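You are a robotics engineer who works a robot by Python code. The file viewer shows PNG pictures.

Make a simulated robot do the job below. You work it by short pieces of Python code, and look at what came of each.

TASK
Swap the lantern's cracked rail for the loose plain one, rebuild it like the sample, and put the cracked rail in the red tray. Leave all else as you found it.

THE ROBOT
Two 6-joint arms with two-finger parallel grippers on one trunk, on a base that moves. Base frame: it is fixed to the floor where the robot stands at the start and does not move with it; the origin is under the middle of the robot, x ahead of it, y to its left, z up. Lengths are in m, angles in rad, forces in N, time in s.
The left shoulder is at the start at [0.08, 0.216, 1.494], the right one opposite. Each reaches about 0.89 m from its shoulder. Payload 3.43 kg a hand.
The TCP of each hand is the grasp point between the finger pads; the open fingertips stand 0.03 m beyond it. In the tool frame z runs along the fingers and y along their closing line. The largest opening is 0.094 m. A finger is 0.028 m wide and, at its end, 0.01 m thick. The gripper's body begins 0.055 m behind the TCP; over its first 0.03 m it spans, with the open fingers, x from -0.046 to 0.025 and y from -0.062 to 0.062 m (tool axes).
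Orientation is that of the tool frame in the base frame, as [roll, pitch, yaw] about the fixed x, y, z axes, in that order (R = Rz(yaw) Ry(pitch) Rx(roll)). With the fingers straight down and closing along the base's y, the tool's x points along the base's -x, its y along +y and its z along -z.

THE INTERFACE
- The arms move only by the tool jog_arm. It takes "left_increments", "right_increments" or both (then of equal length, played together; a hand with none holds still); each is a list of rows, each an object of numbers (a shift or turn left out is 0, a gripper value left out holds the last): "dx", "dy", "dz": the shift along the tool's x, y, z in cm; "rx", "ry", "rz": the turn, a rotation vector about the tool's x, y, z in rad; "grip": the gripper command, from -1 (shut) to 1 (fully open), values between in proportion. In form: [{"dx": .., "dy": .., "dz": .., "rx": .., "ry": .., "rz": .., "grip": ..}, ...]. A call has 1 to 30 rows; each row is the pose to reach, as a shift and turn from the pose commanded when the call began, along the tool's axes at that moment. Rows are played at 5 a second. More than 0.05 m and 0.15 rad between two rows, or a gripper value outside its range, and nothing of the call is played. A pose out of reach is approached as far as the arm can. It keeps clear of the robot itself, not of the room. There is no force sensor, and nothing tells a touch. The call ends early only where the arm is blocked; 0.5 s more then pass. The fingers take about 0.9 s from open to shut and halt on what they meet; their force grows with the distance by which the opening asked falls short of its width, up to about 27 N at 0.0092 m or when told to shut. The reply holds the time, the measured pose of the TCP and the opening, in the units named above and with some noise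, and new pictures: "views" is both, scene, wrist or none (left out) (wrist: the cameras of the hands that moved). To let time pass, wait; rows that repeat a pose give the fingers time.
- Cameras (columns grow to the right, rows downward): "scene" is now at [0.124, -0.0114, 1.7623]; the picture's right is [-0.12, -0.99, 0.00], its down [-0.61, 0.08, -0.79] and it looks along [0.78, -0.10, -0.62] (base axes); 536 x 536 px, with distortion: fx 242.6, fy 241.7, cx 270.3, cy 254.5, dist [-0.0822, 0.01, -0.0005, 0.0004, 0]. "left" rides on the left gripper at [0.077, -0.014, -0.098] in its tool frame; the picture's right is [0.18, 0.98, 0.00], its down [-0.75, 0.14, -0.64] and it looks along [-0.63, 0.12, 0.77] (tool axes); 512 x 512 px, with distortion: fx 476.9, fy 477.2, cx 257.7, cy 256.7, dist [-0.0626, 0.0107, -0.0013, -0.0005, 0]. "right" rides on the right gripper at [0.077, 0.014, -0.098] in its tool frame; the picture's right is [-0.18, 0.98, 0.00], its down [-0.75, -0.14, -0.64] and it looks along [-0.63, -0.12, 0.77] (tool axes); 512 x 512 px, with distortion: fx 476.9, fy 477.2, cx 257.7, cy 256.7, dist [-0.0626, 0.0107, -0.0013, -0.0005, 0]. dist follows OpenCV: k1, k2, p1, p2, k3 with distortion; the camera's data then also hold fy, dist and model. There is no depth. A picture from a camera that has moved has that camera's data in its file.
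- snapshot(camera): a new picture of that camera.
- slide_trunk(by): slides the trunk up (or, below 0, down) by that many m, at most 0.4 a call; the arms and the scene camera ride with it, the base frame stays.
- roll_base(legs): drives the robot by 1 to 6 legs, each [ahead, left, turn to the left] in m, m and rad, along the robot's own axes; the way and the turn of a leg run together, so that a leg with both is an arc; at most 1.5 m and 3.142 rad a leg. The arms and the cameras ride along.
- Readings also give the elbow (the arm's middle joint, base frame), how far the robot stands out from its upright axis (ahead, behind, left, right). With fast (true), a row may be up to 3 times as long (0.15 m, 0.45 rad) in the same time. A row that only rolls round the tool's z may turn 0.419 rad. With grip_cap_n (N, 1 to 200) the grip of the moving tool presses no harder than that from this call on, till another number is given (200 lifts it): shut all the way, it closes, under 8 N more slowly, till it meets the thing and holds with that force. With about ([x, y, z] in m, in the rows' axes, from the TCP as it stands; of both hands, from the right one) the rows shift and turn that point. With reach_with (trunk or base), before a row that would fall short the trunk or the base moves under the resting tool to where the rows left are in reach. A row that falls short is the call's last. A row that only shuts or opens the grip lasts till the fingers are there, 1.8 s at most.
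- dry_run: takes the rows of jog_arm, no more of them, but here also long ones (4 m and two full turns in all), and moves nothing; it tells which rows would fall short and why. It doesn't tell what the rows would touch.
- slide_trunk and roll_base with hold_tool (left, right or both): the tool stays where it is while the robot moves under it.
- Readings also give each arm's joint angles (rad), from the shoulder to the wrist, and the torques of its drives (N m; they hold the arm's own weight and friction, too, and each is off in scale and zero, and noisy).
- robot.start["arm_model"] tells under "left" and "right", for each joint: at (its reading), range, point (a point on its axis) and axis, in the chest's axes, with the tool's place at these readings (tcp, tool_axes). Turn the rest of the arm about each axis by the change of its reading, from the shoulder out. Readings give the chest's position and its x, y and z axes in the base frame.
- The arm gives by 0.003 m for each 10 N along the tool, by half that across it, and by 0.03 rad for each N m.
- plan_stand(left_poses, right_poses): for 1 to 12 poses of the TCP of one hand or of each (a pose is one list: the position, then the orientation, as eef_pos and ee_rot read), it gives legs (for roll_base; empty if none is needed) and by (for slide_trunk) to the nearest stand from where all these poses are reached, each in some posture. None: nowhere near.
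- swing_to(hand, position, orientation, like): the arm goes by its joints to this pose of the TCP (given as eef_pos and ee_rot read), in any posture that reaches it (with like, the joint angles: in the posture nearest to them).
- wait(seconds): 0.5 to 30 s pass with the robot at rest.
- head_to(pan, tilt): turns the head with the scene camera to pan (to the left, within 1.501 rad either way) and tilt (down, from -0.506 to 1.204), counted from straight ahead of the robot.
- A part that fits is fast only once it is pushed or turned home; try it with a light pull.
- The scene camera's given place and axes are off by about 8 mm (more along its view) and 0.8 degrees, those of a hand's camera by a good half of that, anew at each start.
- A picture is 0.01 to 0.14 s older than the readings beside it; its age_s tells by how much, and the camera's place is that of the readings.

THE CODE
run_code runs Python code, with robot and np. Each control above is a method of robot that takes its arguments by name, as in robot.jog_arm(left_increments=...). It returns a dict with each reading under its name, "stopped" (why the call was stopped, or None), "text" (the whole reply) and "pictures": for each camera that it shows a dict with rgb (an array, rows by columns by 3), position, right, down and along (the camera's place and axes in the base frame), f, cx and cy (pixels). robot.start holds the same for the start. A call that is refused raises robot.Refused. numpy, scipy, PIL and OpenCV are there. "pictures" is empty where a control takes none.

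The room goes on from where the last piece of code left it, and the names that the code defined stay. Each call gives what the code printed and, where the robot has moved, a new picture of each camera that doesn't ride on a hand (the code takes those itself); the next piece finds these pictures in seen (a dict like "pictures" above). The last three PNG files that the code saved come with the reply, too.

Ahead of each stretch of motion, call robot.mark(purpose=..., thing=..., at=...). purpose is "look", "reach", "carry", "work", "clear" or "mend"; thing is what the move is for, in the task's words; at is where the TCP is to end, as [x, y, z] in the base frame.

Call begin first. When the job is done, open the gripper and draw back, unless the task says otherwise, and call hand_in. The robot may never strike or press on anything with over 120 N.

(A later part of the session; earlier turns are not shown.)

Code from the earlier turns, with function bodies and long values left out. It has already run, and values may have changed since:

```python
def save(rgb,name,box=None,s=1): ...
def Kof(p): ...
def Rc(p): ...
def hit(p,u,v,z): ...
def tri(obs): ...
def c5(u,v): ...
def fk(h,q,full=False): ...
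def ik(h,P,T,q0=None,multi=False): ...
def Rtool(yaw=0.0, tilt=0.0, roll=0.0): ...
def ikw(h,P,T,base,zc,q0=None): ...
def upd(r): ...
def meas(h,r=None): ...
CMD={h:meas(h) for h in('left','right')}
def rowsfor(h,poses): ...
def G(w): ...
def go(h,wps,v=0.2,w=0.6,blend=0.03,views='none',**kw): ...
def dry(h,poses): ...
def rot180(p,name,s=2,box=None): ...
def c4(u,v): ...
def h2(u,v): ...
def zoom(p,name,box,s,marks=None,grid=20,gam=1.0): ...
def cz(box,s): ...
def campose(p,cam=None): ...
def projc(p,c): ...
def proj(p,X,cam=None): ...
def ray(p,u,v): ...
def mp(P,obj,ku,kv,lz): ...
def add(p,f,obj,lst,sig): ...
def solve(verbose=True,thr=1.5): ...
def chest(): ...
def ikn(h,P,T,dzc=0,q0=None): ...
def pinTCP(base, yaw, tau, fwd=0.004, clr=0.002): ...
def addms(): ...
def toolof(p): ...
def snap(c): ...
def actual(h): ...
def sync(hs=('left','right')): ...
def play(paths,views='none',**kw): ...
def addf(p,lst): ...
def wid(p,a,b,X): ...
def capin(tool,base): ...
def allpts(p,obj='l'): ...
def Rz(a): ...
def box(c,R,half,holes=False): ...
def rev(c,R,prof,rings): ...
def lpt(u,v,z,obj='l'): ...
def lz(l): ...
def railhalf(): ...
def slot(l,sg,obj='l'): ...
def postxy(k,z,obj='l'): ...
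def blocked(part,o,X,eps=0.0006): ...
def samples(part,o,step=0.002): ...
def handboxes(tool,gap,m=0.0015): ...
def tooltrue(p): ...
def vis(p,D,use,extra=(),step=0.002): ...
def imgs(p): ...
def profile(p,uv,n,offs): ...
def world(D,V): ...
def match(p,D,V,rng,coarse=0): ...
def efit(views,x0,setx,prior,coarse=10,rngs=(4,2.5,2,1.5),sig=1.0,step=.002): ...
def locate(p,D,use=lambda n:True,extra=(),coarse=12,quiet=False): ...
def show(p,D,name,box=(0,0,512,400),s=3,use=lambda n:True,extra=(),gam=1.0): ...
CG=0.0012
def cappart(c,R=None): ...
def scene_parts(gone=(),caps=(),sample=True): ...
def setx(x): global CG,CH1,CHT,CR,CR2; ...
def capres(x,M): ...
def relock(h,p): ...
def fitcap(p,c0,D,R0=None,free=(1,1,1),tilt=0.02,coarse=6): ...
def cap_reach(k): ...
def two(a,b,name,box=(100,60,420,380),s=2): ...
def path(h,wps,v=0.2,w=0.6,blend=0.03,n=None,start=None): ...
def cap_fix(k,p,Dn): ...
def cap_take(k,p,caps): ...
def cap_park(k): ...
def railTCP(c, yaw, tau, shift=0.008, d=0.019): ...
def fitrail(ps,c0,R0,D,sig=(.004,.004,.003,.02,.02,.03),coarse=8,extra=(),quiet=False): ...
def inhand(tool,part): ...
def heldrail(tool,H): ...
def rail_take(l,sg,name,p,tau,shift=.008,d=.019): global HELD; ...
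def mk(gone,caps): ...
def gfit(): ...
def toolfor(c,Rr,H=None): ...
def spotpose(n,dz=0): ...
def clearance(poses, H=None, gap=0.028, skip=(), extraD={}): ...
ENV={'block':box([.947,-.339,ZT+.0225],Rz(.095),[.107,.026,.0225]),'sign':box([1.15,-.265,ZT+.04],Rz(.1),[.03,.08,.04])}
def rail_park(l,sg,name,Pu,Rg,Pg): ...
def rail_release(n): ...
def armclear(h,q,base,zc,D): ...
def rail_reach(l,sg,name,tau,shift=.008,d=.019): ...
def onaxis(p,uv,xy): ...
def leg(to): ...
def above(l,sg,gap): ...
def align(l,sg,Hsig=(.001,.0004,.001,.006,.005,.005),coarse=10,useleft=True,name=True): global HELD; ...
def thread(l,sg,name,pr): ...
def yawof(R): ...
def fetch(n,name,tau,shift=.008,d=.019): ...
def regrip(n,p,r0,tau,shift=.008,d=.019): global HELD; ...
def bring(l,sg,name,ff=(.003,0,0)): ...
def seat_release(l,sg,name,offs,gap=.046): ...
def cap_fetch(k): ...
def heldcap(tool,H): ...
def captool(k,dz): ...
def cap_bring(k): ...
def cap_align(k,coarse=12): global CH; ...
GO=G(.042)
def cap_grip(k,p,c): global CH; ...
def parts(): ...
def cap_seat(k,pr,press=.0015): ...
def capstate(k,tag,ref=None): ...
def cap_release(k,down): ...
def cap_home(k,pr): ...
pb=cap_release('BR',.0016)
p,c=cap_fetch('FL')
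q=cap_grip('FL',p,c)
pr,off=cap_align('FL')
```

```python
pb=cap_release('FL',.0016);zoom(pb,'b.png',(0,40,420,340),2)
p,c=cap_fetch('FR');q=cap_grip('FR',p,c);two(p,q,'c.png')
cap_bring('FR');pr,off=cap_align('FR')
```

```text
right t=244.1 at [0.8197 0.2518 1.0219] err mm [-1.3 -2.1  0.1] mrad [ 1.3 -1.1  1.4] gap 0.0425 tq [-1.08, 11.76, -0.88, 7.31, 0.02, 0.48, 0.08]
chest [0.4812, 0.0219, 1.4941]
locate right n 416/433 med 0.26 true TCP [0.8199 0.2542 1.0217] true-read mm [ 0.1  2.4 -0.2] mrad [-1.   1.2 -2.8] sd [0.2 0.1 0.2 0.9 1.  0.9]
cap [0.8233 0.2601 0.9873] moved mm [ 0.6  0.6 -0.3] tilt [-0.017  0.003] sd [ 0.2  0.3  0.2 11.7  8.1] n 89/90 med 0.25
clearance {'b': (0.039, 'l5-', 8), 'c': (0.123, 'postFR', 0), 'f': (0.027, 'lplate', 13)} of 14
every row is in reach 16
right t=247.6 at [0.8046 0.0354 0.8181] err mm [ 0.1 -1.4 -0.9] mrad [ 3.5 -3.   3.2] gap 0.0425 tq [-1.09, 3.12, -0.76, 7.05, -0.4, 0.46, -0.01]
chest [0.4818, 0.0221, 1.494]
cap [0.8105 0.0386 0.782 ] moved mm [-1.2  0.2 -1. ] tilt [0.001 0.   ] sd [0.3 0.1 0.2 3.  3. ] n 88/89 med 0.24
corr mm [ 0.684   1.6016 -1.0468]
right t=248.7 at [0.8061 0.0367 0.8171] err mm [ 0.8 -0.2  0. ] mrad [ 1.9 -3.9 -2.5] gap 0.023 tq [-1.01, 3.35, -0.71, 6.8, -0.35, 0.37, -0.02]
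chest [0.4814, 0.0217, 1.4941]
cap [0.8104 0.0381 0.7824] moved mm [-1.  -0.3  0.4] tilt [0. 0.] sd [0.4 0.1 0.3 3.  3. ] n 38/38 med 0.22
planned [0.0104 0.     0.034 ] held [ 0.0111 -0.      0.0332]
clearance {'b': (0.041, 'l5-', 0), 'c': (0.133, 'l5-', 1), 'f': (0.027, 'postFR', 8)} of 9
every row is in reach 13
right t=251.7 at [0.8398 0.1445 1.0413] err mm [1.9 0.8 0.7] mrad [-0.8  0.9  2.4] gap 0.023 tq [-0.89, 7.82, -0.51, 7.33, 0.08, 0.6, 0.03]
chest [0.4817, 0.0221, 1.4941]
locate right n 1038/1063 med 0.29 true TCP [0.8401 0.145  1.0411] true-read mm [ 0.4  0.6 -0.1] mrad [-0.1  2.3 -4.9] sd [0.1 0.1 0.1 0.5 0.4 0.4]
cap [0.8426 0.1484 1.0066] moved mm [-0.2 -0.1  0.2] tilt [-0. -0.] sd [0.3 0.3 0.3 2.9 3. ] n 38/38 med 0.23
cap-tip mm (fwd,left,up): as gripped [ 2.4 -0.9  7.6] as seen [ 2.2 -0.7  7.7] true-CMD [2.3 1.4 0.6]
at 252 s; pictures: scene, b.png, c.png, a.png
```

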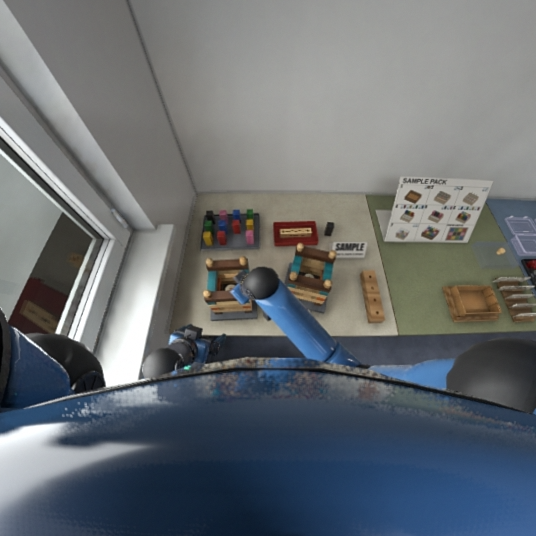

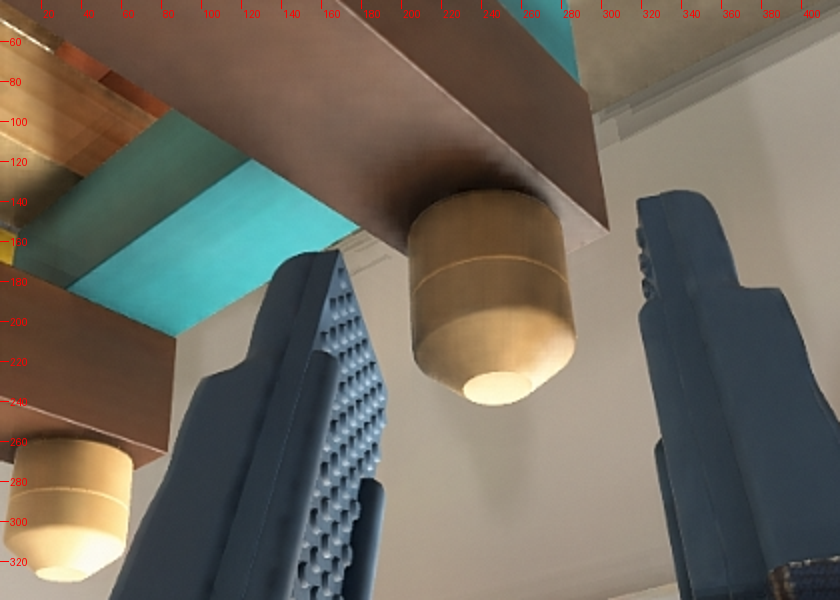

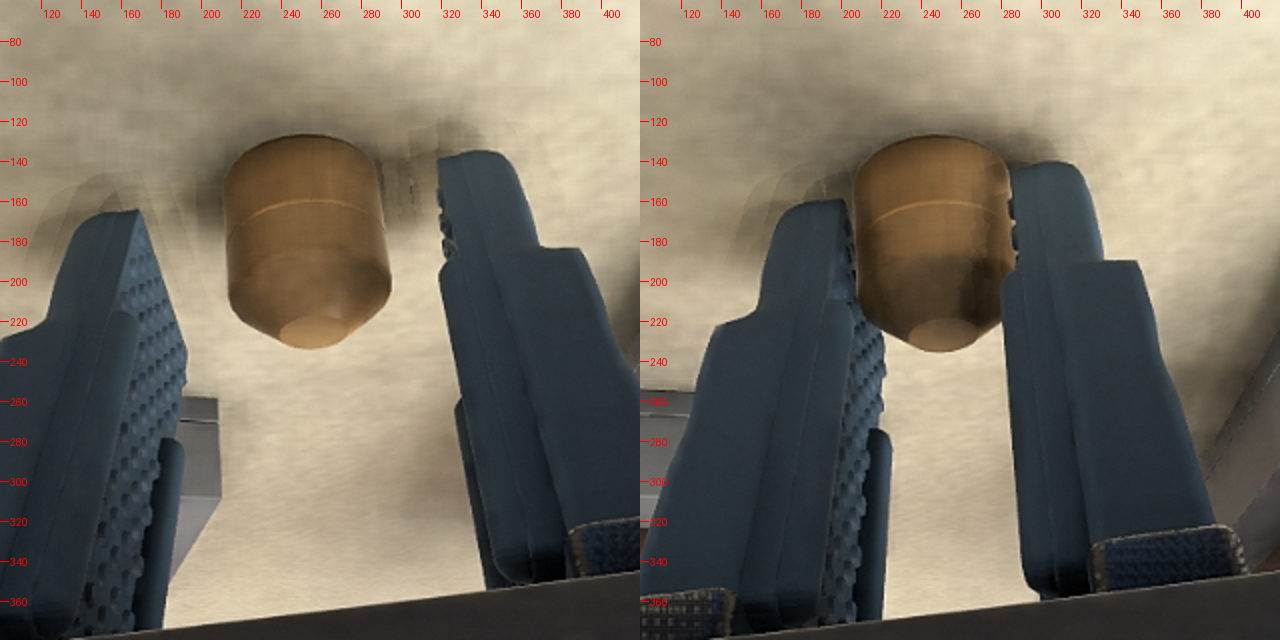

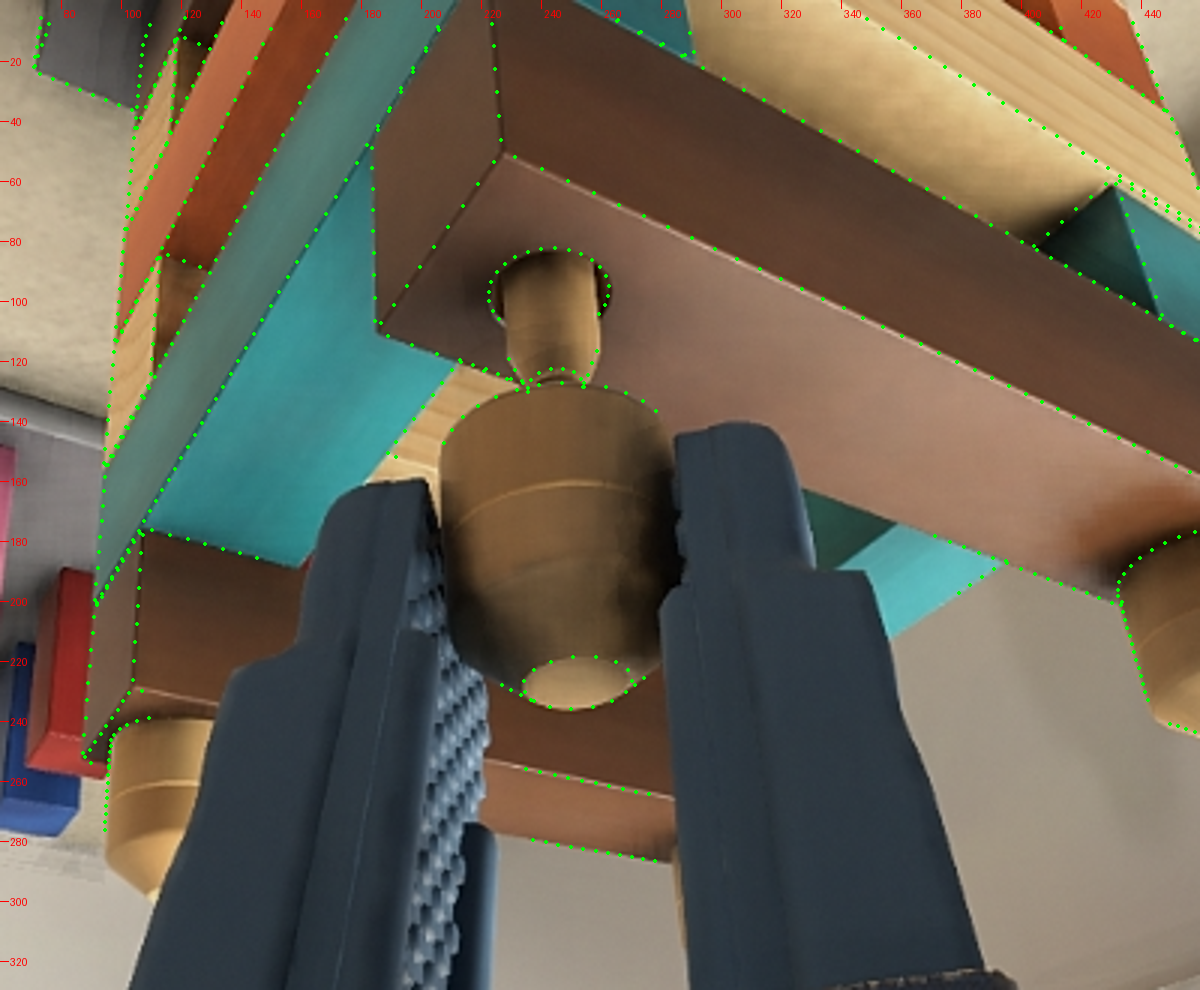

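```python
import inspect
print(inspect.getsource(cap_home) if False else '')
p1,p2=cap_home('FR',pr)
```

```text
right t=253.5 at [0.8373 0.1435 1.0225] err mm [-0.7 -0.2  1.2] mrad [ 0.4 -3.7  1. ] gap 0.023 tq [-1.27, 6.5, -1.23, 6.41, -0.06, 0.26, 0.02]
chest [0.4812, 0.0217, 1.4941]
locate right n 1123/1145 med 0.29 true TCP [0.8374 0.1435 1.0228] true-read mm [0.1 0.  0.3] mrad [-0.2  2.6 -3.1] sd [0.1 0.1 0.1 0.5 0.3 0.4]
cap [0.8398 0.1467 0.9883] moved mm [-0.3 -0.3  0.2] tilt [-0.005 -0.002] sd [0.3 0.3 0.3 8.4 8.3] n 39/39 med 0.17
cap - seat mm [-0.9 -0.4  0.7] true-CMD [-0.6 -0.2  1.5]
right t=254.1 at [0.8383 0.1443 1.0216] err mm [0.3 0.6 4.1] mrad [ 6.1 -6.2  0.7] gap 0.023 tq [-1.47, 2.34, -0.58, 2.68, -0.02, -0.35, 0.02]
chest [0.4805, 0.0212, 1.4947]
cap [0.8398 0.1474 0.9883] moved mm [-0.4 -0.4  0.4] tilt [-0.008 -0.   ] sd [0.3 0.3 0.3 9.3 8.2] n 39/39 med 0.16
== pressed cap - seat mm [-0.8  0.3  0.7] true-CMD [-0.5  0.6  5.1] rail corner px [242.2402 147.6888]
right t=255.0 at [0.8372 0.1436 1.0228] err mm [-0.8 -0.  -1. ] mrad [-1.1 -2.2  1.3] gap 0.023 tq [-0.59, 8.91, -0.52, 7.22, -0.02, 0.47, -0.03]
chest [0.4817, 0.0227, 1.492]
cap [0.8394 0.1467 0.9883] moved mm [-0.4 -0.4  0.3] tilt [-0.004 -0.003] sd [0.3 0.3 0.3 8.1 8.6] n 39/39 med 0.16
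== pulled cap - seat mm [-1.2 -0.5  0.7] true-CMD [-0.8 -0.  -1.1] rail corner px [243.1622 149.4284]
at 255 s; pictures: scene, b.png, c.png
```

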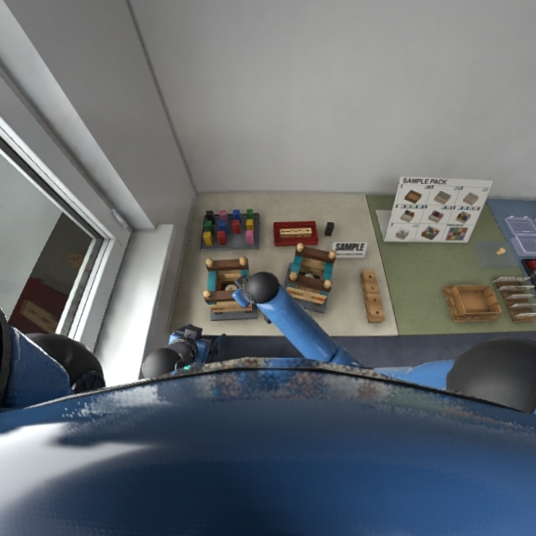

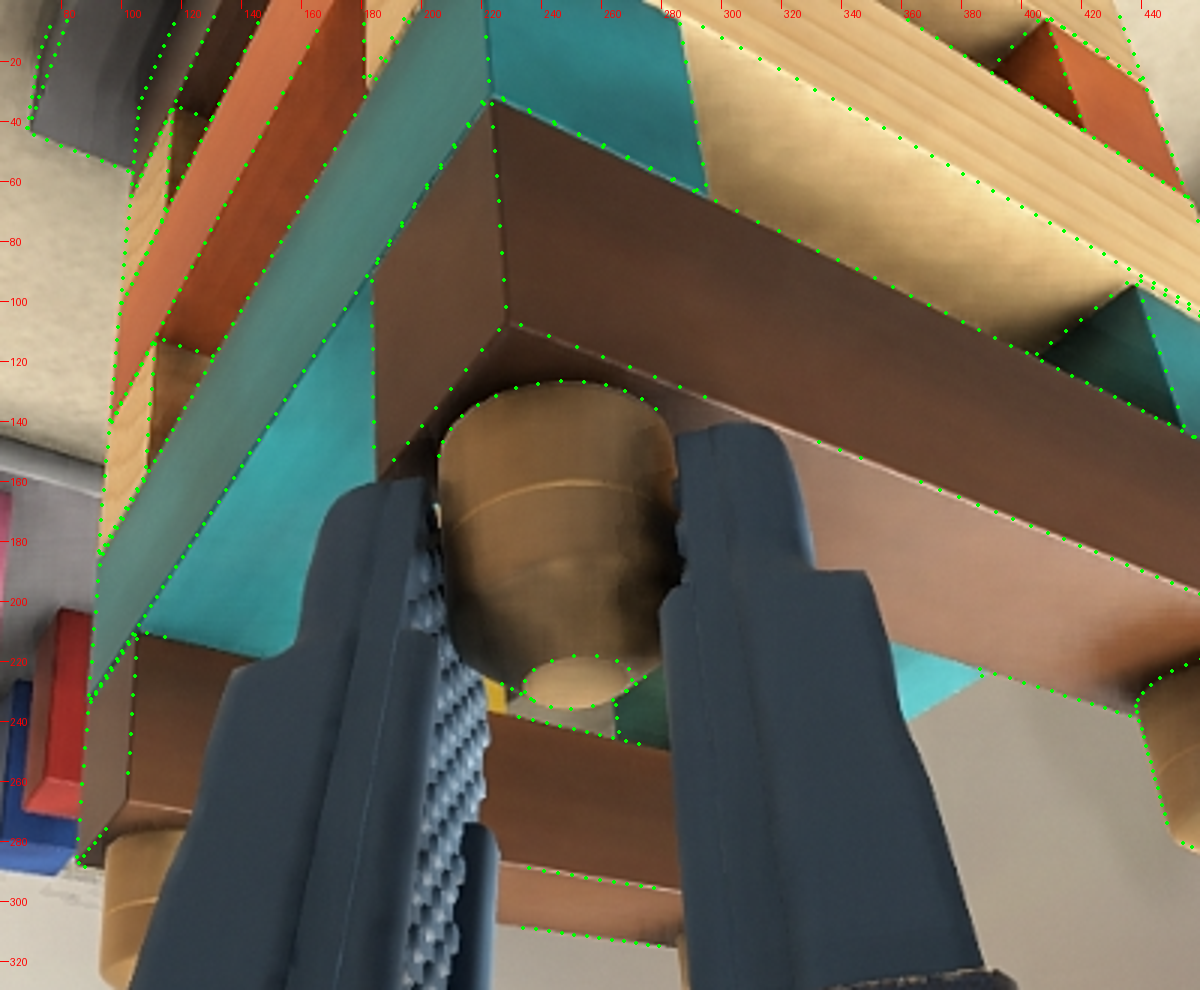

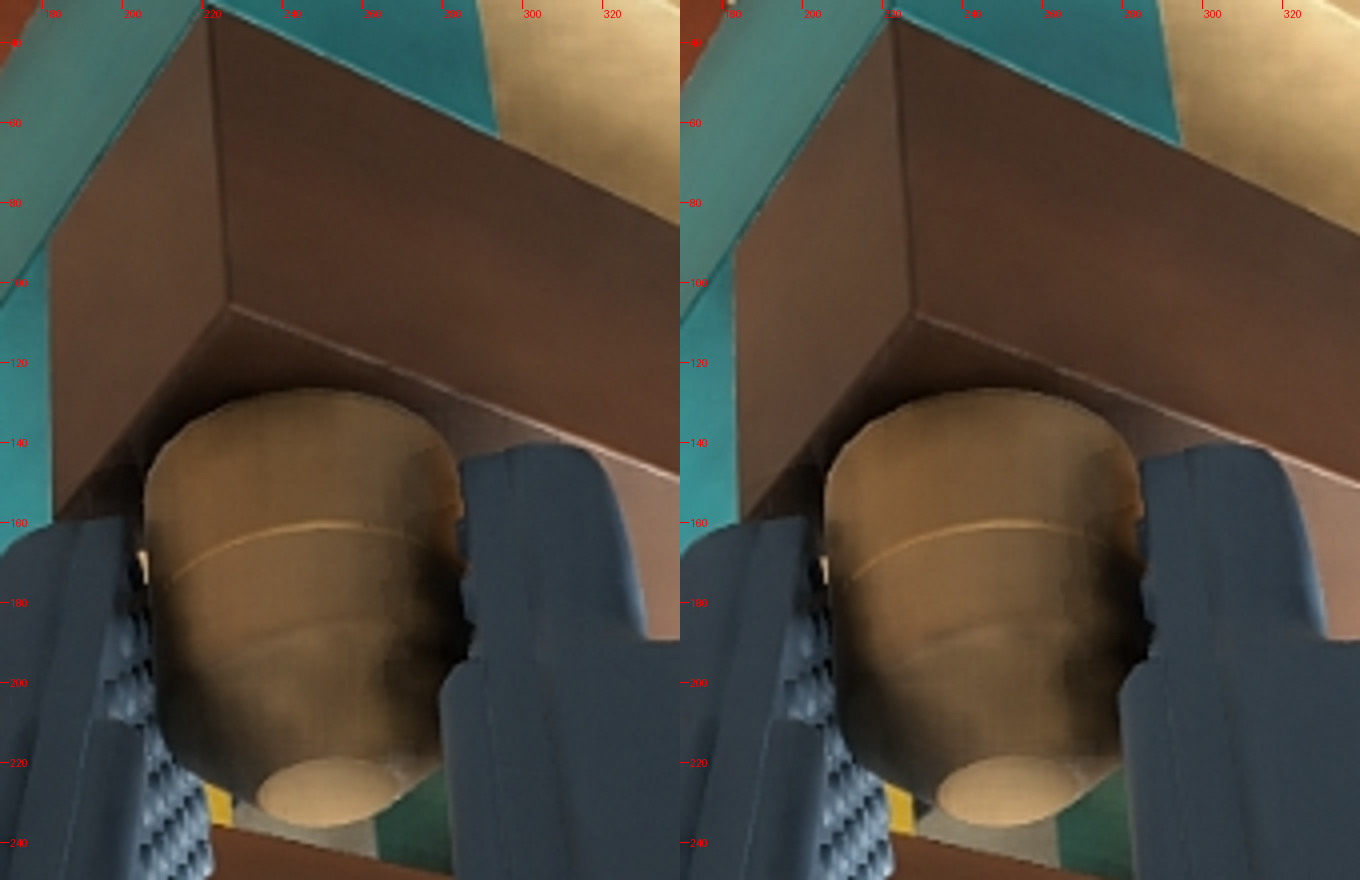

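```python
pb=cap_release('FR',.0016)
print(CMD['right'])
```

```text
right t=255.8 at [0.8374 0.1438 1.0226] err mm [-0.6  0.2  0.5] mrad [-1.2 -2.   1.2] gap 0.0421 tq [-1.32, 7.58, -0.77, 7.29, -0.06, 0.49, -0.06]
chest [0.4816, 0.0226, 1.4922]
locate right n 1257/1282 med 0.28 true TCP [0.8374 0.1435 1.0224] true-read mm [-0.  -0.4 -0.2] mrad [ 2.1  3.2 -2.9] sd [0.1 0.1 0.1 0.4 0.3 0.4]
cap [0.84   0.1467 0.988 ] moved mm [-0.7 -0.4  0.3] tilt [-0.01   0.002] sd [0.2 0.2 0.2 9.1 9.7] n 88/90 med 0.24
(array([0.8374, 0.1435, 1.0224]), array([[-0.5612, -0.7823,  0.2703],
       [-0.7041,  0.6229,  0.341 ],
       [-0.4351,  0.0011, -0.9004]]))
at 256 s; pictures: scene
```

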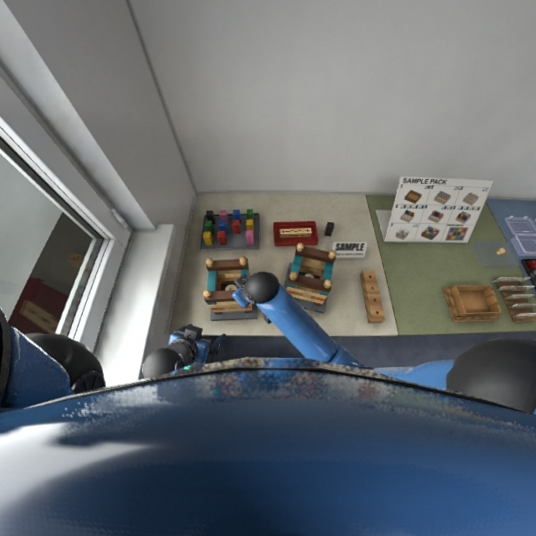

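```python
P0,R0=CMD['right']
up=np.array([P0[0]-0.004,P0[1]-0.005,1.072])
end=np.array([0.775,0.02,1.10])
wps=[(up,R0,G(GO)),(end,Rtool(.65,.45),1.0)]
import inspect
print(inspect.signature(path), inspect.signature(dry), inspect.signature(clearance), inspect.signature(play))
rows=path('right',wps)
print(len(rows))
for r in rows: print(r)
print(dry('right',rows))
```

```text
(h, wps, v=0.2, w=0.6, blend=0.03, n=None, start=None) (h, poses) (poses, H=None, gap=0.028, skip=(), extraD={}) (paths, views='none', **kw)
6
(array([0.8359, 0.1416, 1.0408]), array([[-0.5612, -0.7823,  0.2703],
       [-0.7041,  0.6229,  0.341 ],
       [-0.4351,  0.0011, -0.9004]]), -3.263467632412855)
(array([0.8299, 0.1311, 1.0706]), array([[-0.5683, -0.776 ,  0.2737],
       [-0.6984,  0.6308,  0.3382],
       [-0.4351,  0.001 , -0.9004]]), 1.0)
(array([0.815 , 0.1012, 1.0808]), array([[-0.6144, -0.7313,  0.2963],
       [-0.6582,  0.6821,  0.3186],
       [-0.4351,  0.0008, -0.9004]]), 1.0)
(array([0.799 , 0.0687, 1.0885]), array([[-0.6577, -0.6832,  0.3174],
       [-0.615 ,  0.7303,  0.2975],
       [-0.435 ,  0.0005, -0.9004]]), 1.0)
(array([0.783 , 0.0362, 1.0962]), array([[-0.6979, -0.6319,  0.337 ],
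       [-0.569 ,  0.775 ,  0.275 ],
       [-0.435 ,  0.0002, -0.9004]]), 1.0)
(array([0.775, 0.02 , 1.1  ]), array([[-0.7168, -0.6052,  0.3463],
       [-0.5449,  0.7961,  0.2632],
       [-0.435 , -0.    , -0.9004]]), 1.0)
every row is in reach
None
at 256 s; pictures: scene
```

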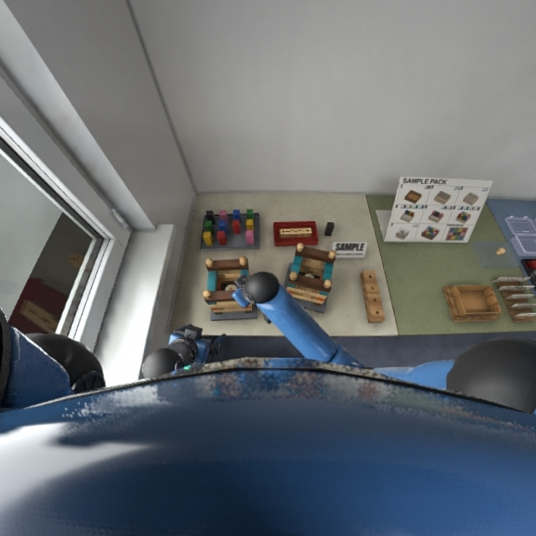

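```python
print(GO,G(.042))
up=np.array([P0[0]-0.002,P0[1]-0.003,1.075])
end=np.array([0.775,0.02,1.10])
wps=[(up,R0,GO),(end,Rtool(.65,.45),1.0)]
rows=path('right',wps,v=.15,blend=.015)
for r in rows: print(np.round(r[0],4),round(r[2],2))
dry('right',rows)
try:
    print(clearance(rows[:3],None,.042,extraD=ENV))
    print(clearance(rows[2:],None,.094,extraD=ENV))
except Exception as e: print('err',e)
```

```text
-0.10638297872340419 -0.10638297872340419
[0.8369 0.1427 1.0359] -0.11
[0.8358 0.141  1.0629] -0.11
[0.8288 0.1272 1.0777] 1.0
[0.8168 0.1034 1.0827] 1.0
[0.8049 0.0796 1.0876] 1.0
[0.7929 0.0557 1.0926] 1.0
[0.781  0.0319 1.0975] 1.0
[0.775 0.02  1.1  ] 1.0
every row is in reach
clearance {'b': (0.071, 'lcapFR', 0), 'c': (0.101, 'lcapFR', 0), 'f': (0.004, 'lcapFR', 0)} of 3
None
clearance {'b': (0.116, 'lcapFR', 0), 'c': (0.145, 'lcapFR', 0), 'f': (0.047, 'lcapFR', 0)} of 6
None
at 256 s; pictures: scene
```

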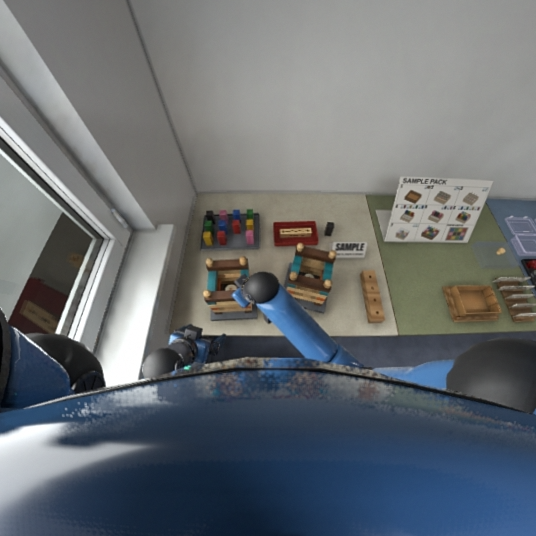

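```python
robot.mark(purpose='clear',thing='lantern cap',at=[float(v) for v in end])
r=play({'right':rows})
ps=snap('scene'); pl=snap('left'); prr=snap('right')
from PIL import Image
def rgbof(p): return p['rgb'] if isinstance(p,dict) else p
zoom(ps,'a.png',(180,185,400,345),6)
Image.fromarray(np.asarray(rgbof(pl)).astype(np.uint8)).resize((1024,1024),Image.LANCZOS).save('b.png')
Image.fromarray(np.asarray(rgbof(prr)).astype(np.uint8)).resize((1024,1024),Image.LANCZOS).save('c.png')
```

```text
right t=258.0 at [0.7752 0.0199 1.0986] err mm [ 0.2 -0.1 -1.4] mrad [ 0.2 -6.5  2.5] gap 0.0941 tq [-1.37, 1.69, -0.93, 6.42, -0.31, 0.43, -0.03]
chest [0.4819, 0.0231, 1.4922]
at 258 s; pictures: scene, a.png, b.png, c.png
```

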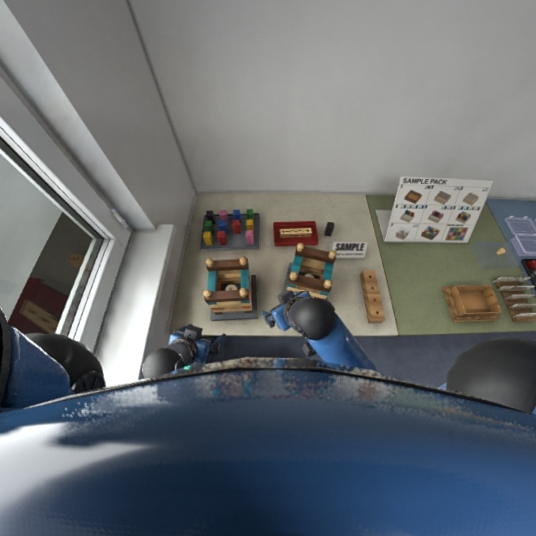

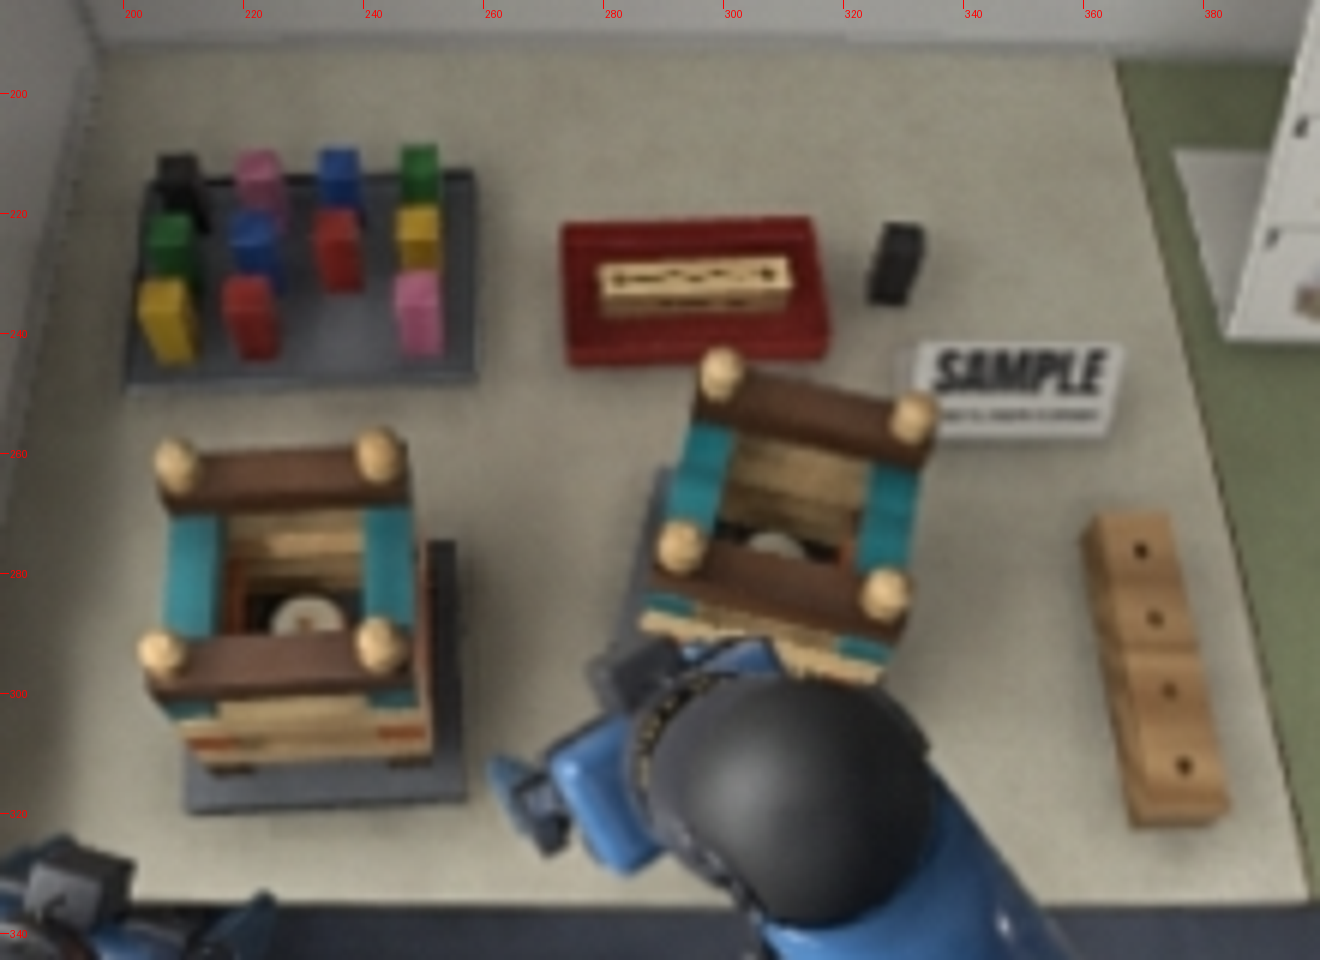

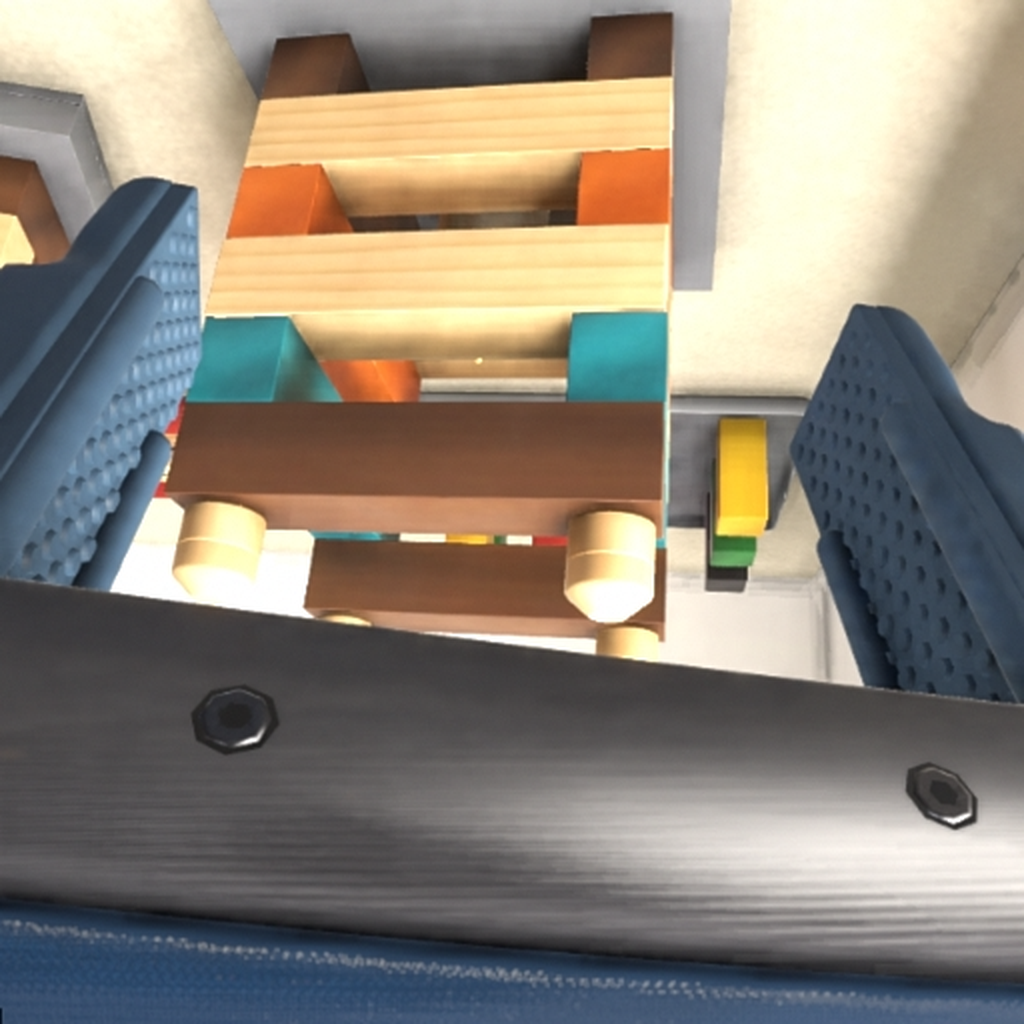

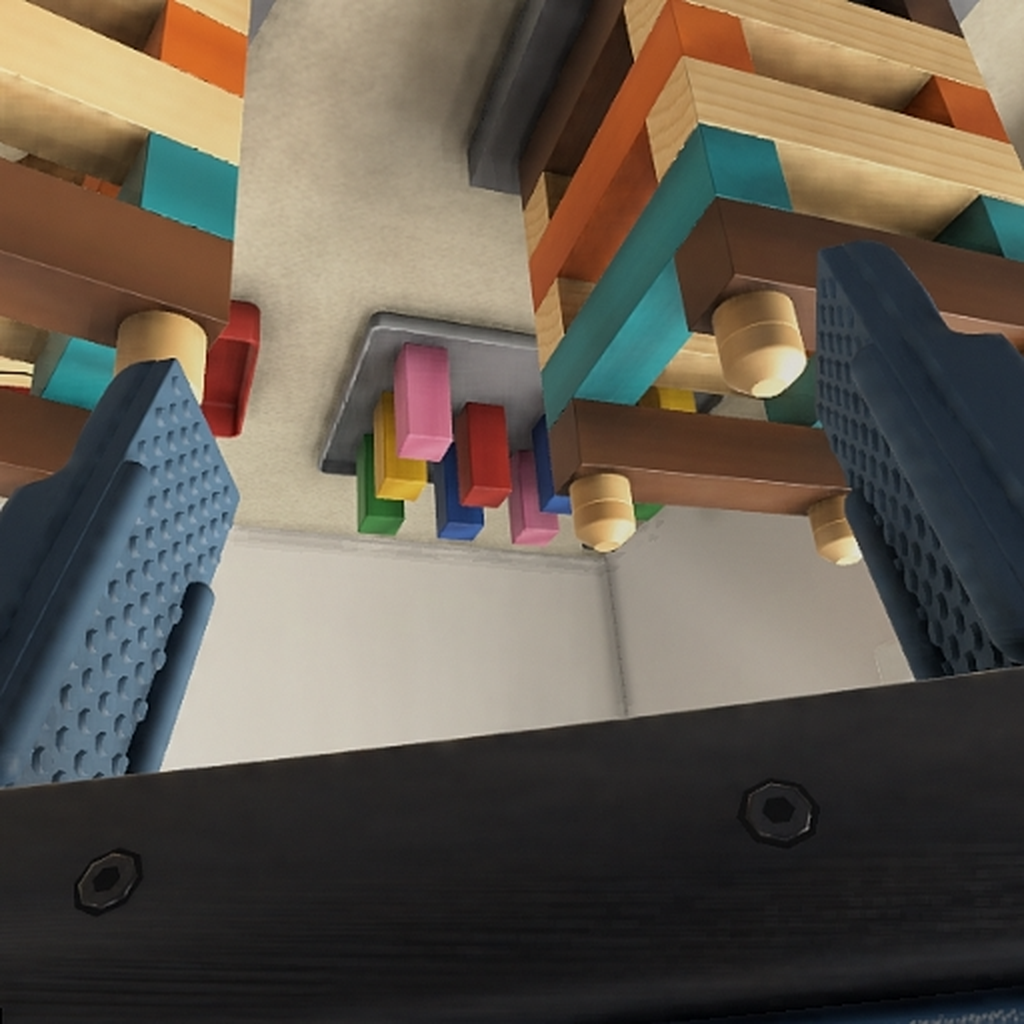

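```python
import cv2
def topview(p,z=0.86,xr=(0.74,1.30),yr=(-0.40,0.42),s=1400):
    X,Y=np.meshgrid(np.arange(xr[1],xr[0],-1/s),np.arange(yr[1],yr[0],-1/s),indexing='ij')
    W=np.stack([X,Y,np.full_like(X,z)],-1)-np.array(p['position'])
    a=W@np.array(p['right']); b=W@np.array(p['down']); c=W@np.array(p['along'])
    x=a/c;y=b/c;r2=x*x+y*y;k=1-0.0822*r2+0.01*r2*r2
    u=(p['f']*x*k+p['cx']).astype(np.float32); v=(241.7*y*k+p['cy']).astype(np.float32)
    return cv2.remap(np.asarray(p['rgb']),u,v,cv2.INTER_CUBIC)
p0=robot.start['pictures']['scene']
p9=robot.snapshot(camera='scene')['pictures']['scene']
print(lz(0))
zt=0.84
A=topview(p0,zt);B=topview(p9,zt)
Image.fromarray(np.vstack([A,B])).save('a.png')
```

```text
0.8063450551214418
at 258 s; pictures: a.png
```

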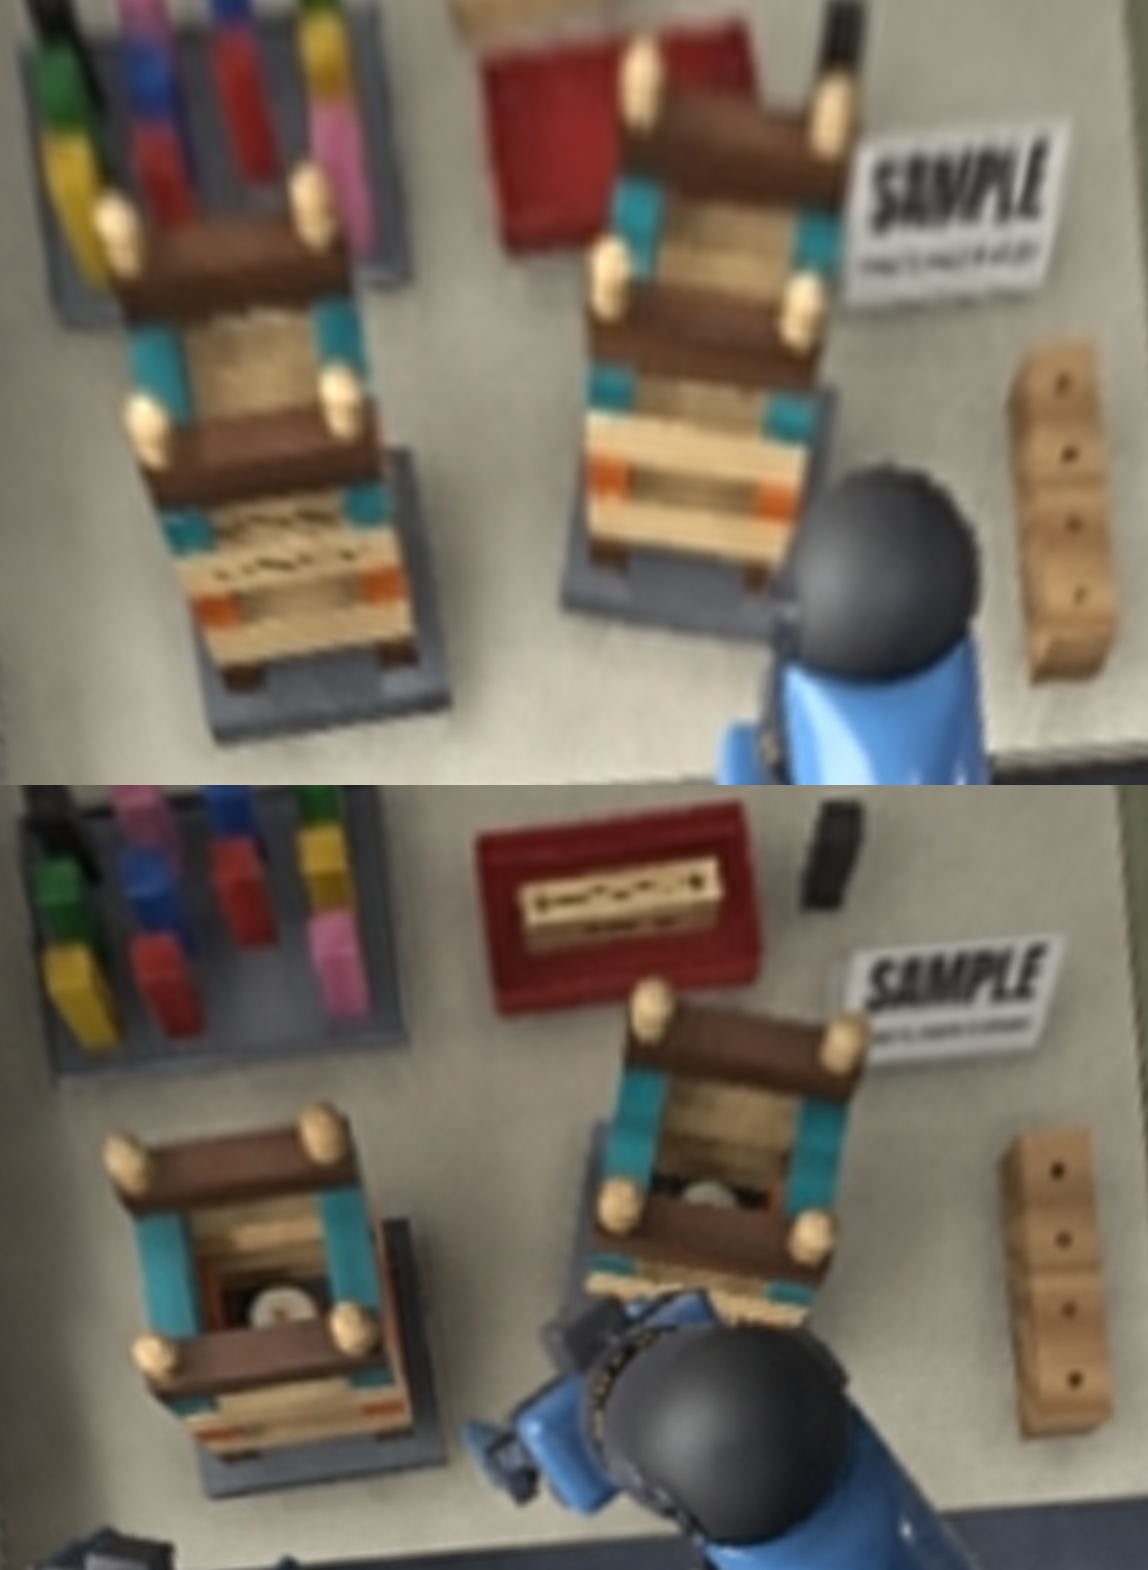

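Request:
hand_in()

```text
Handed in.
```

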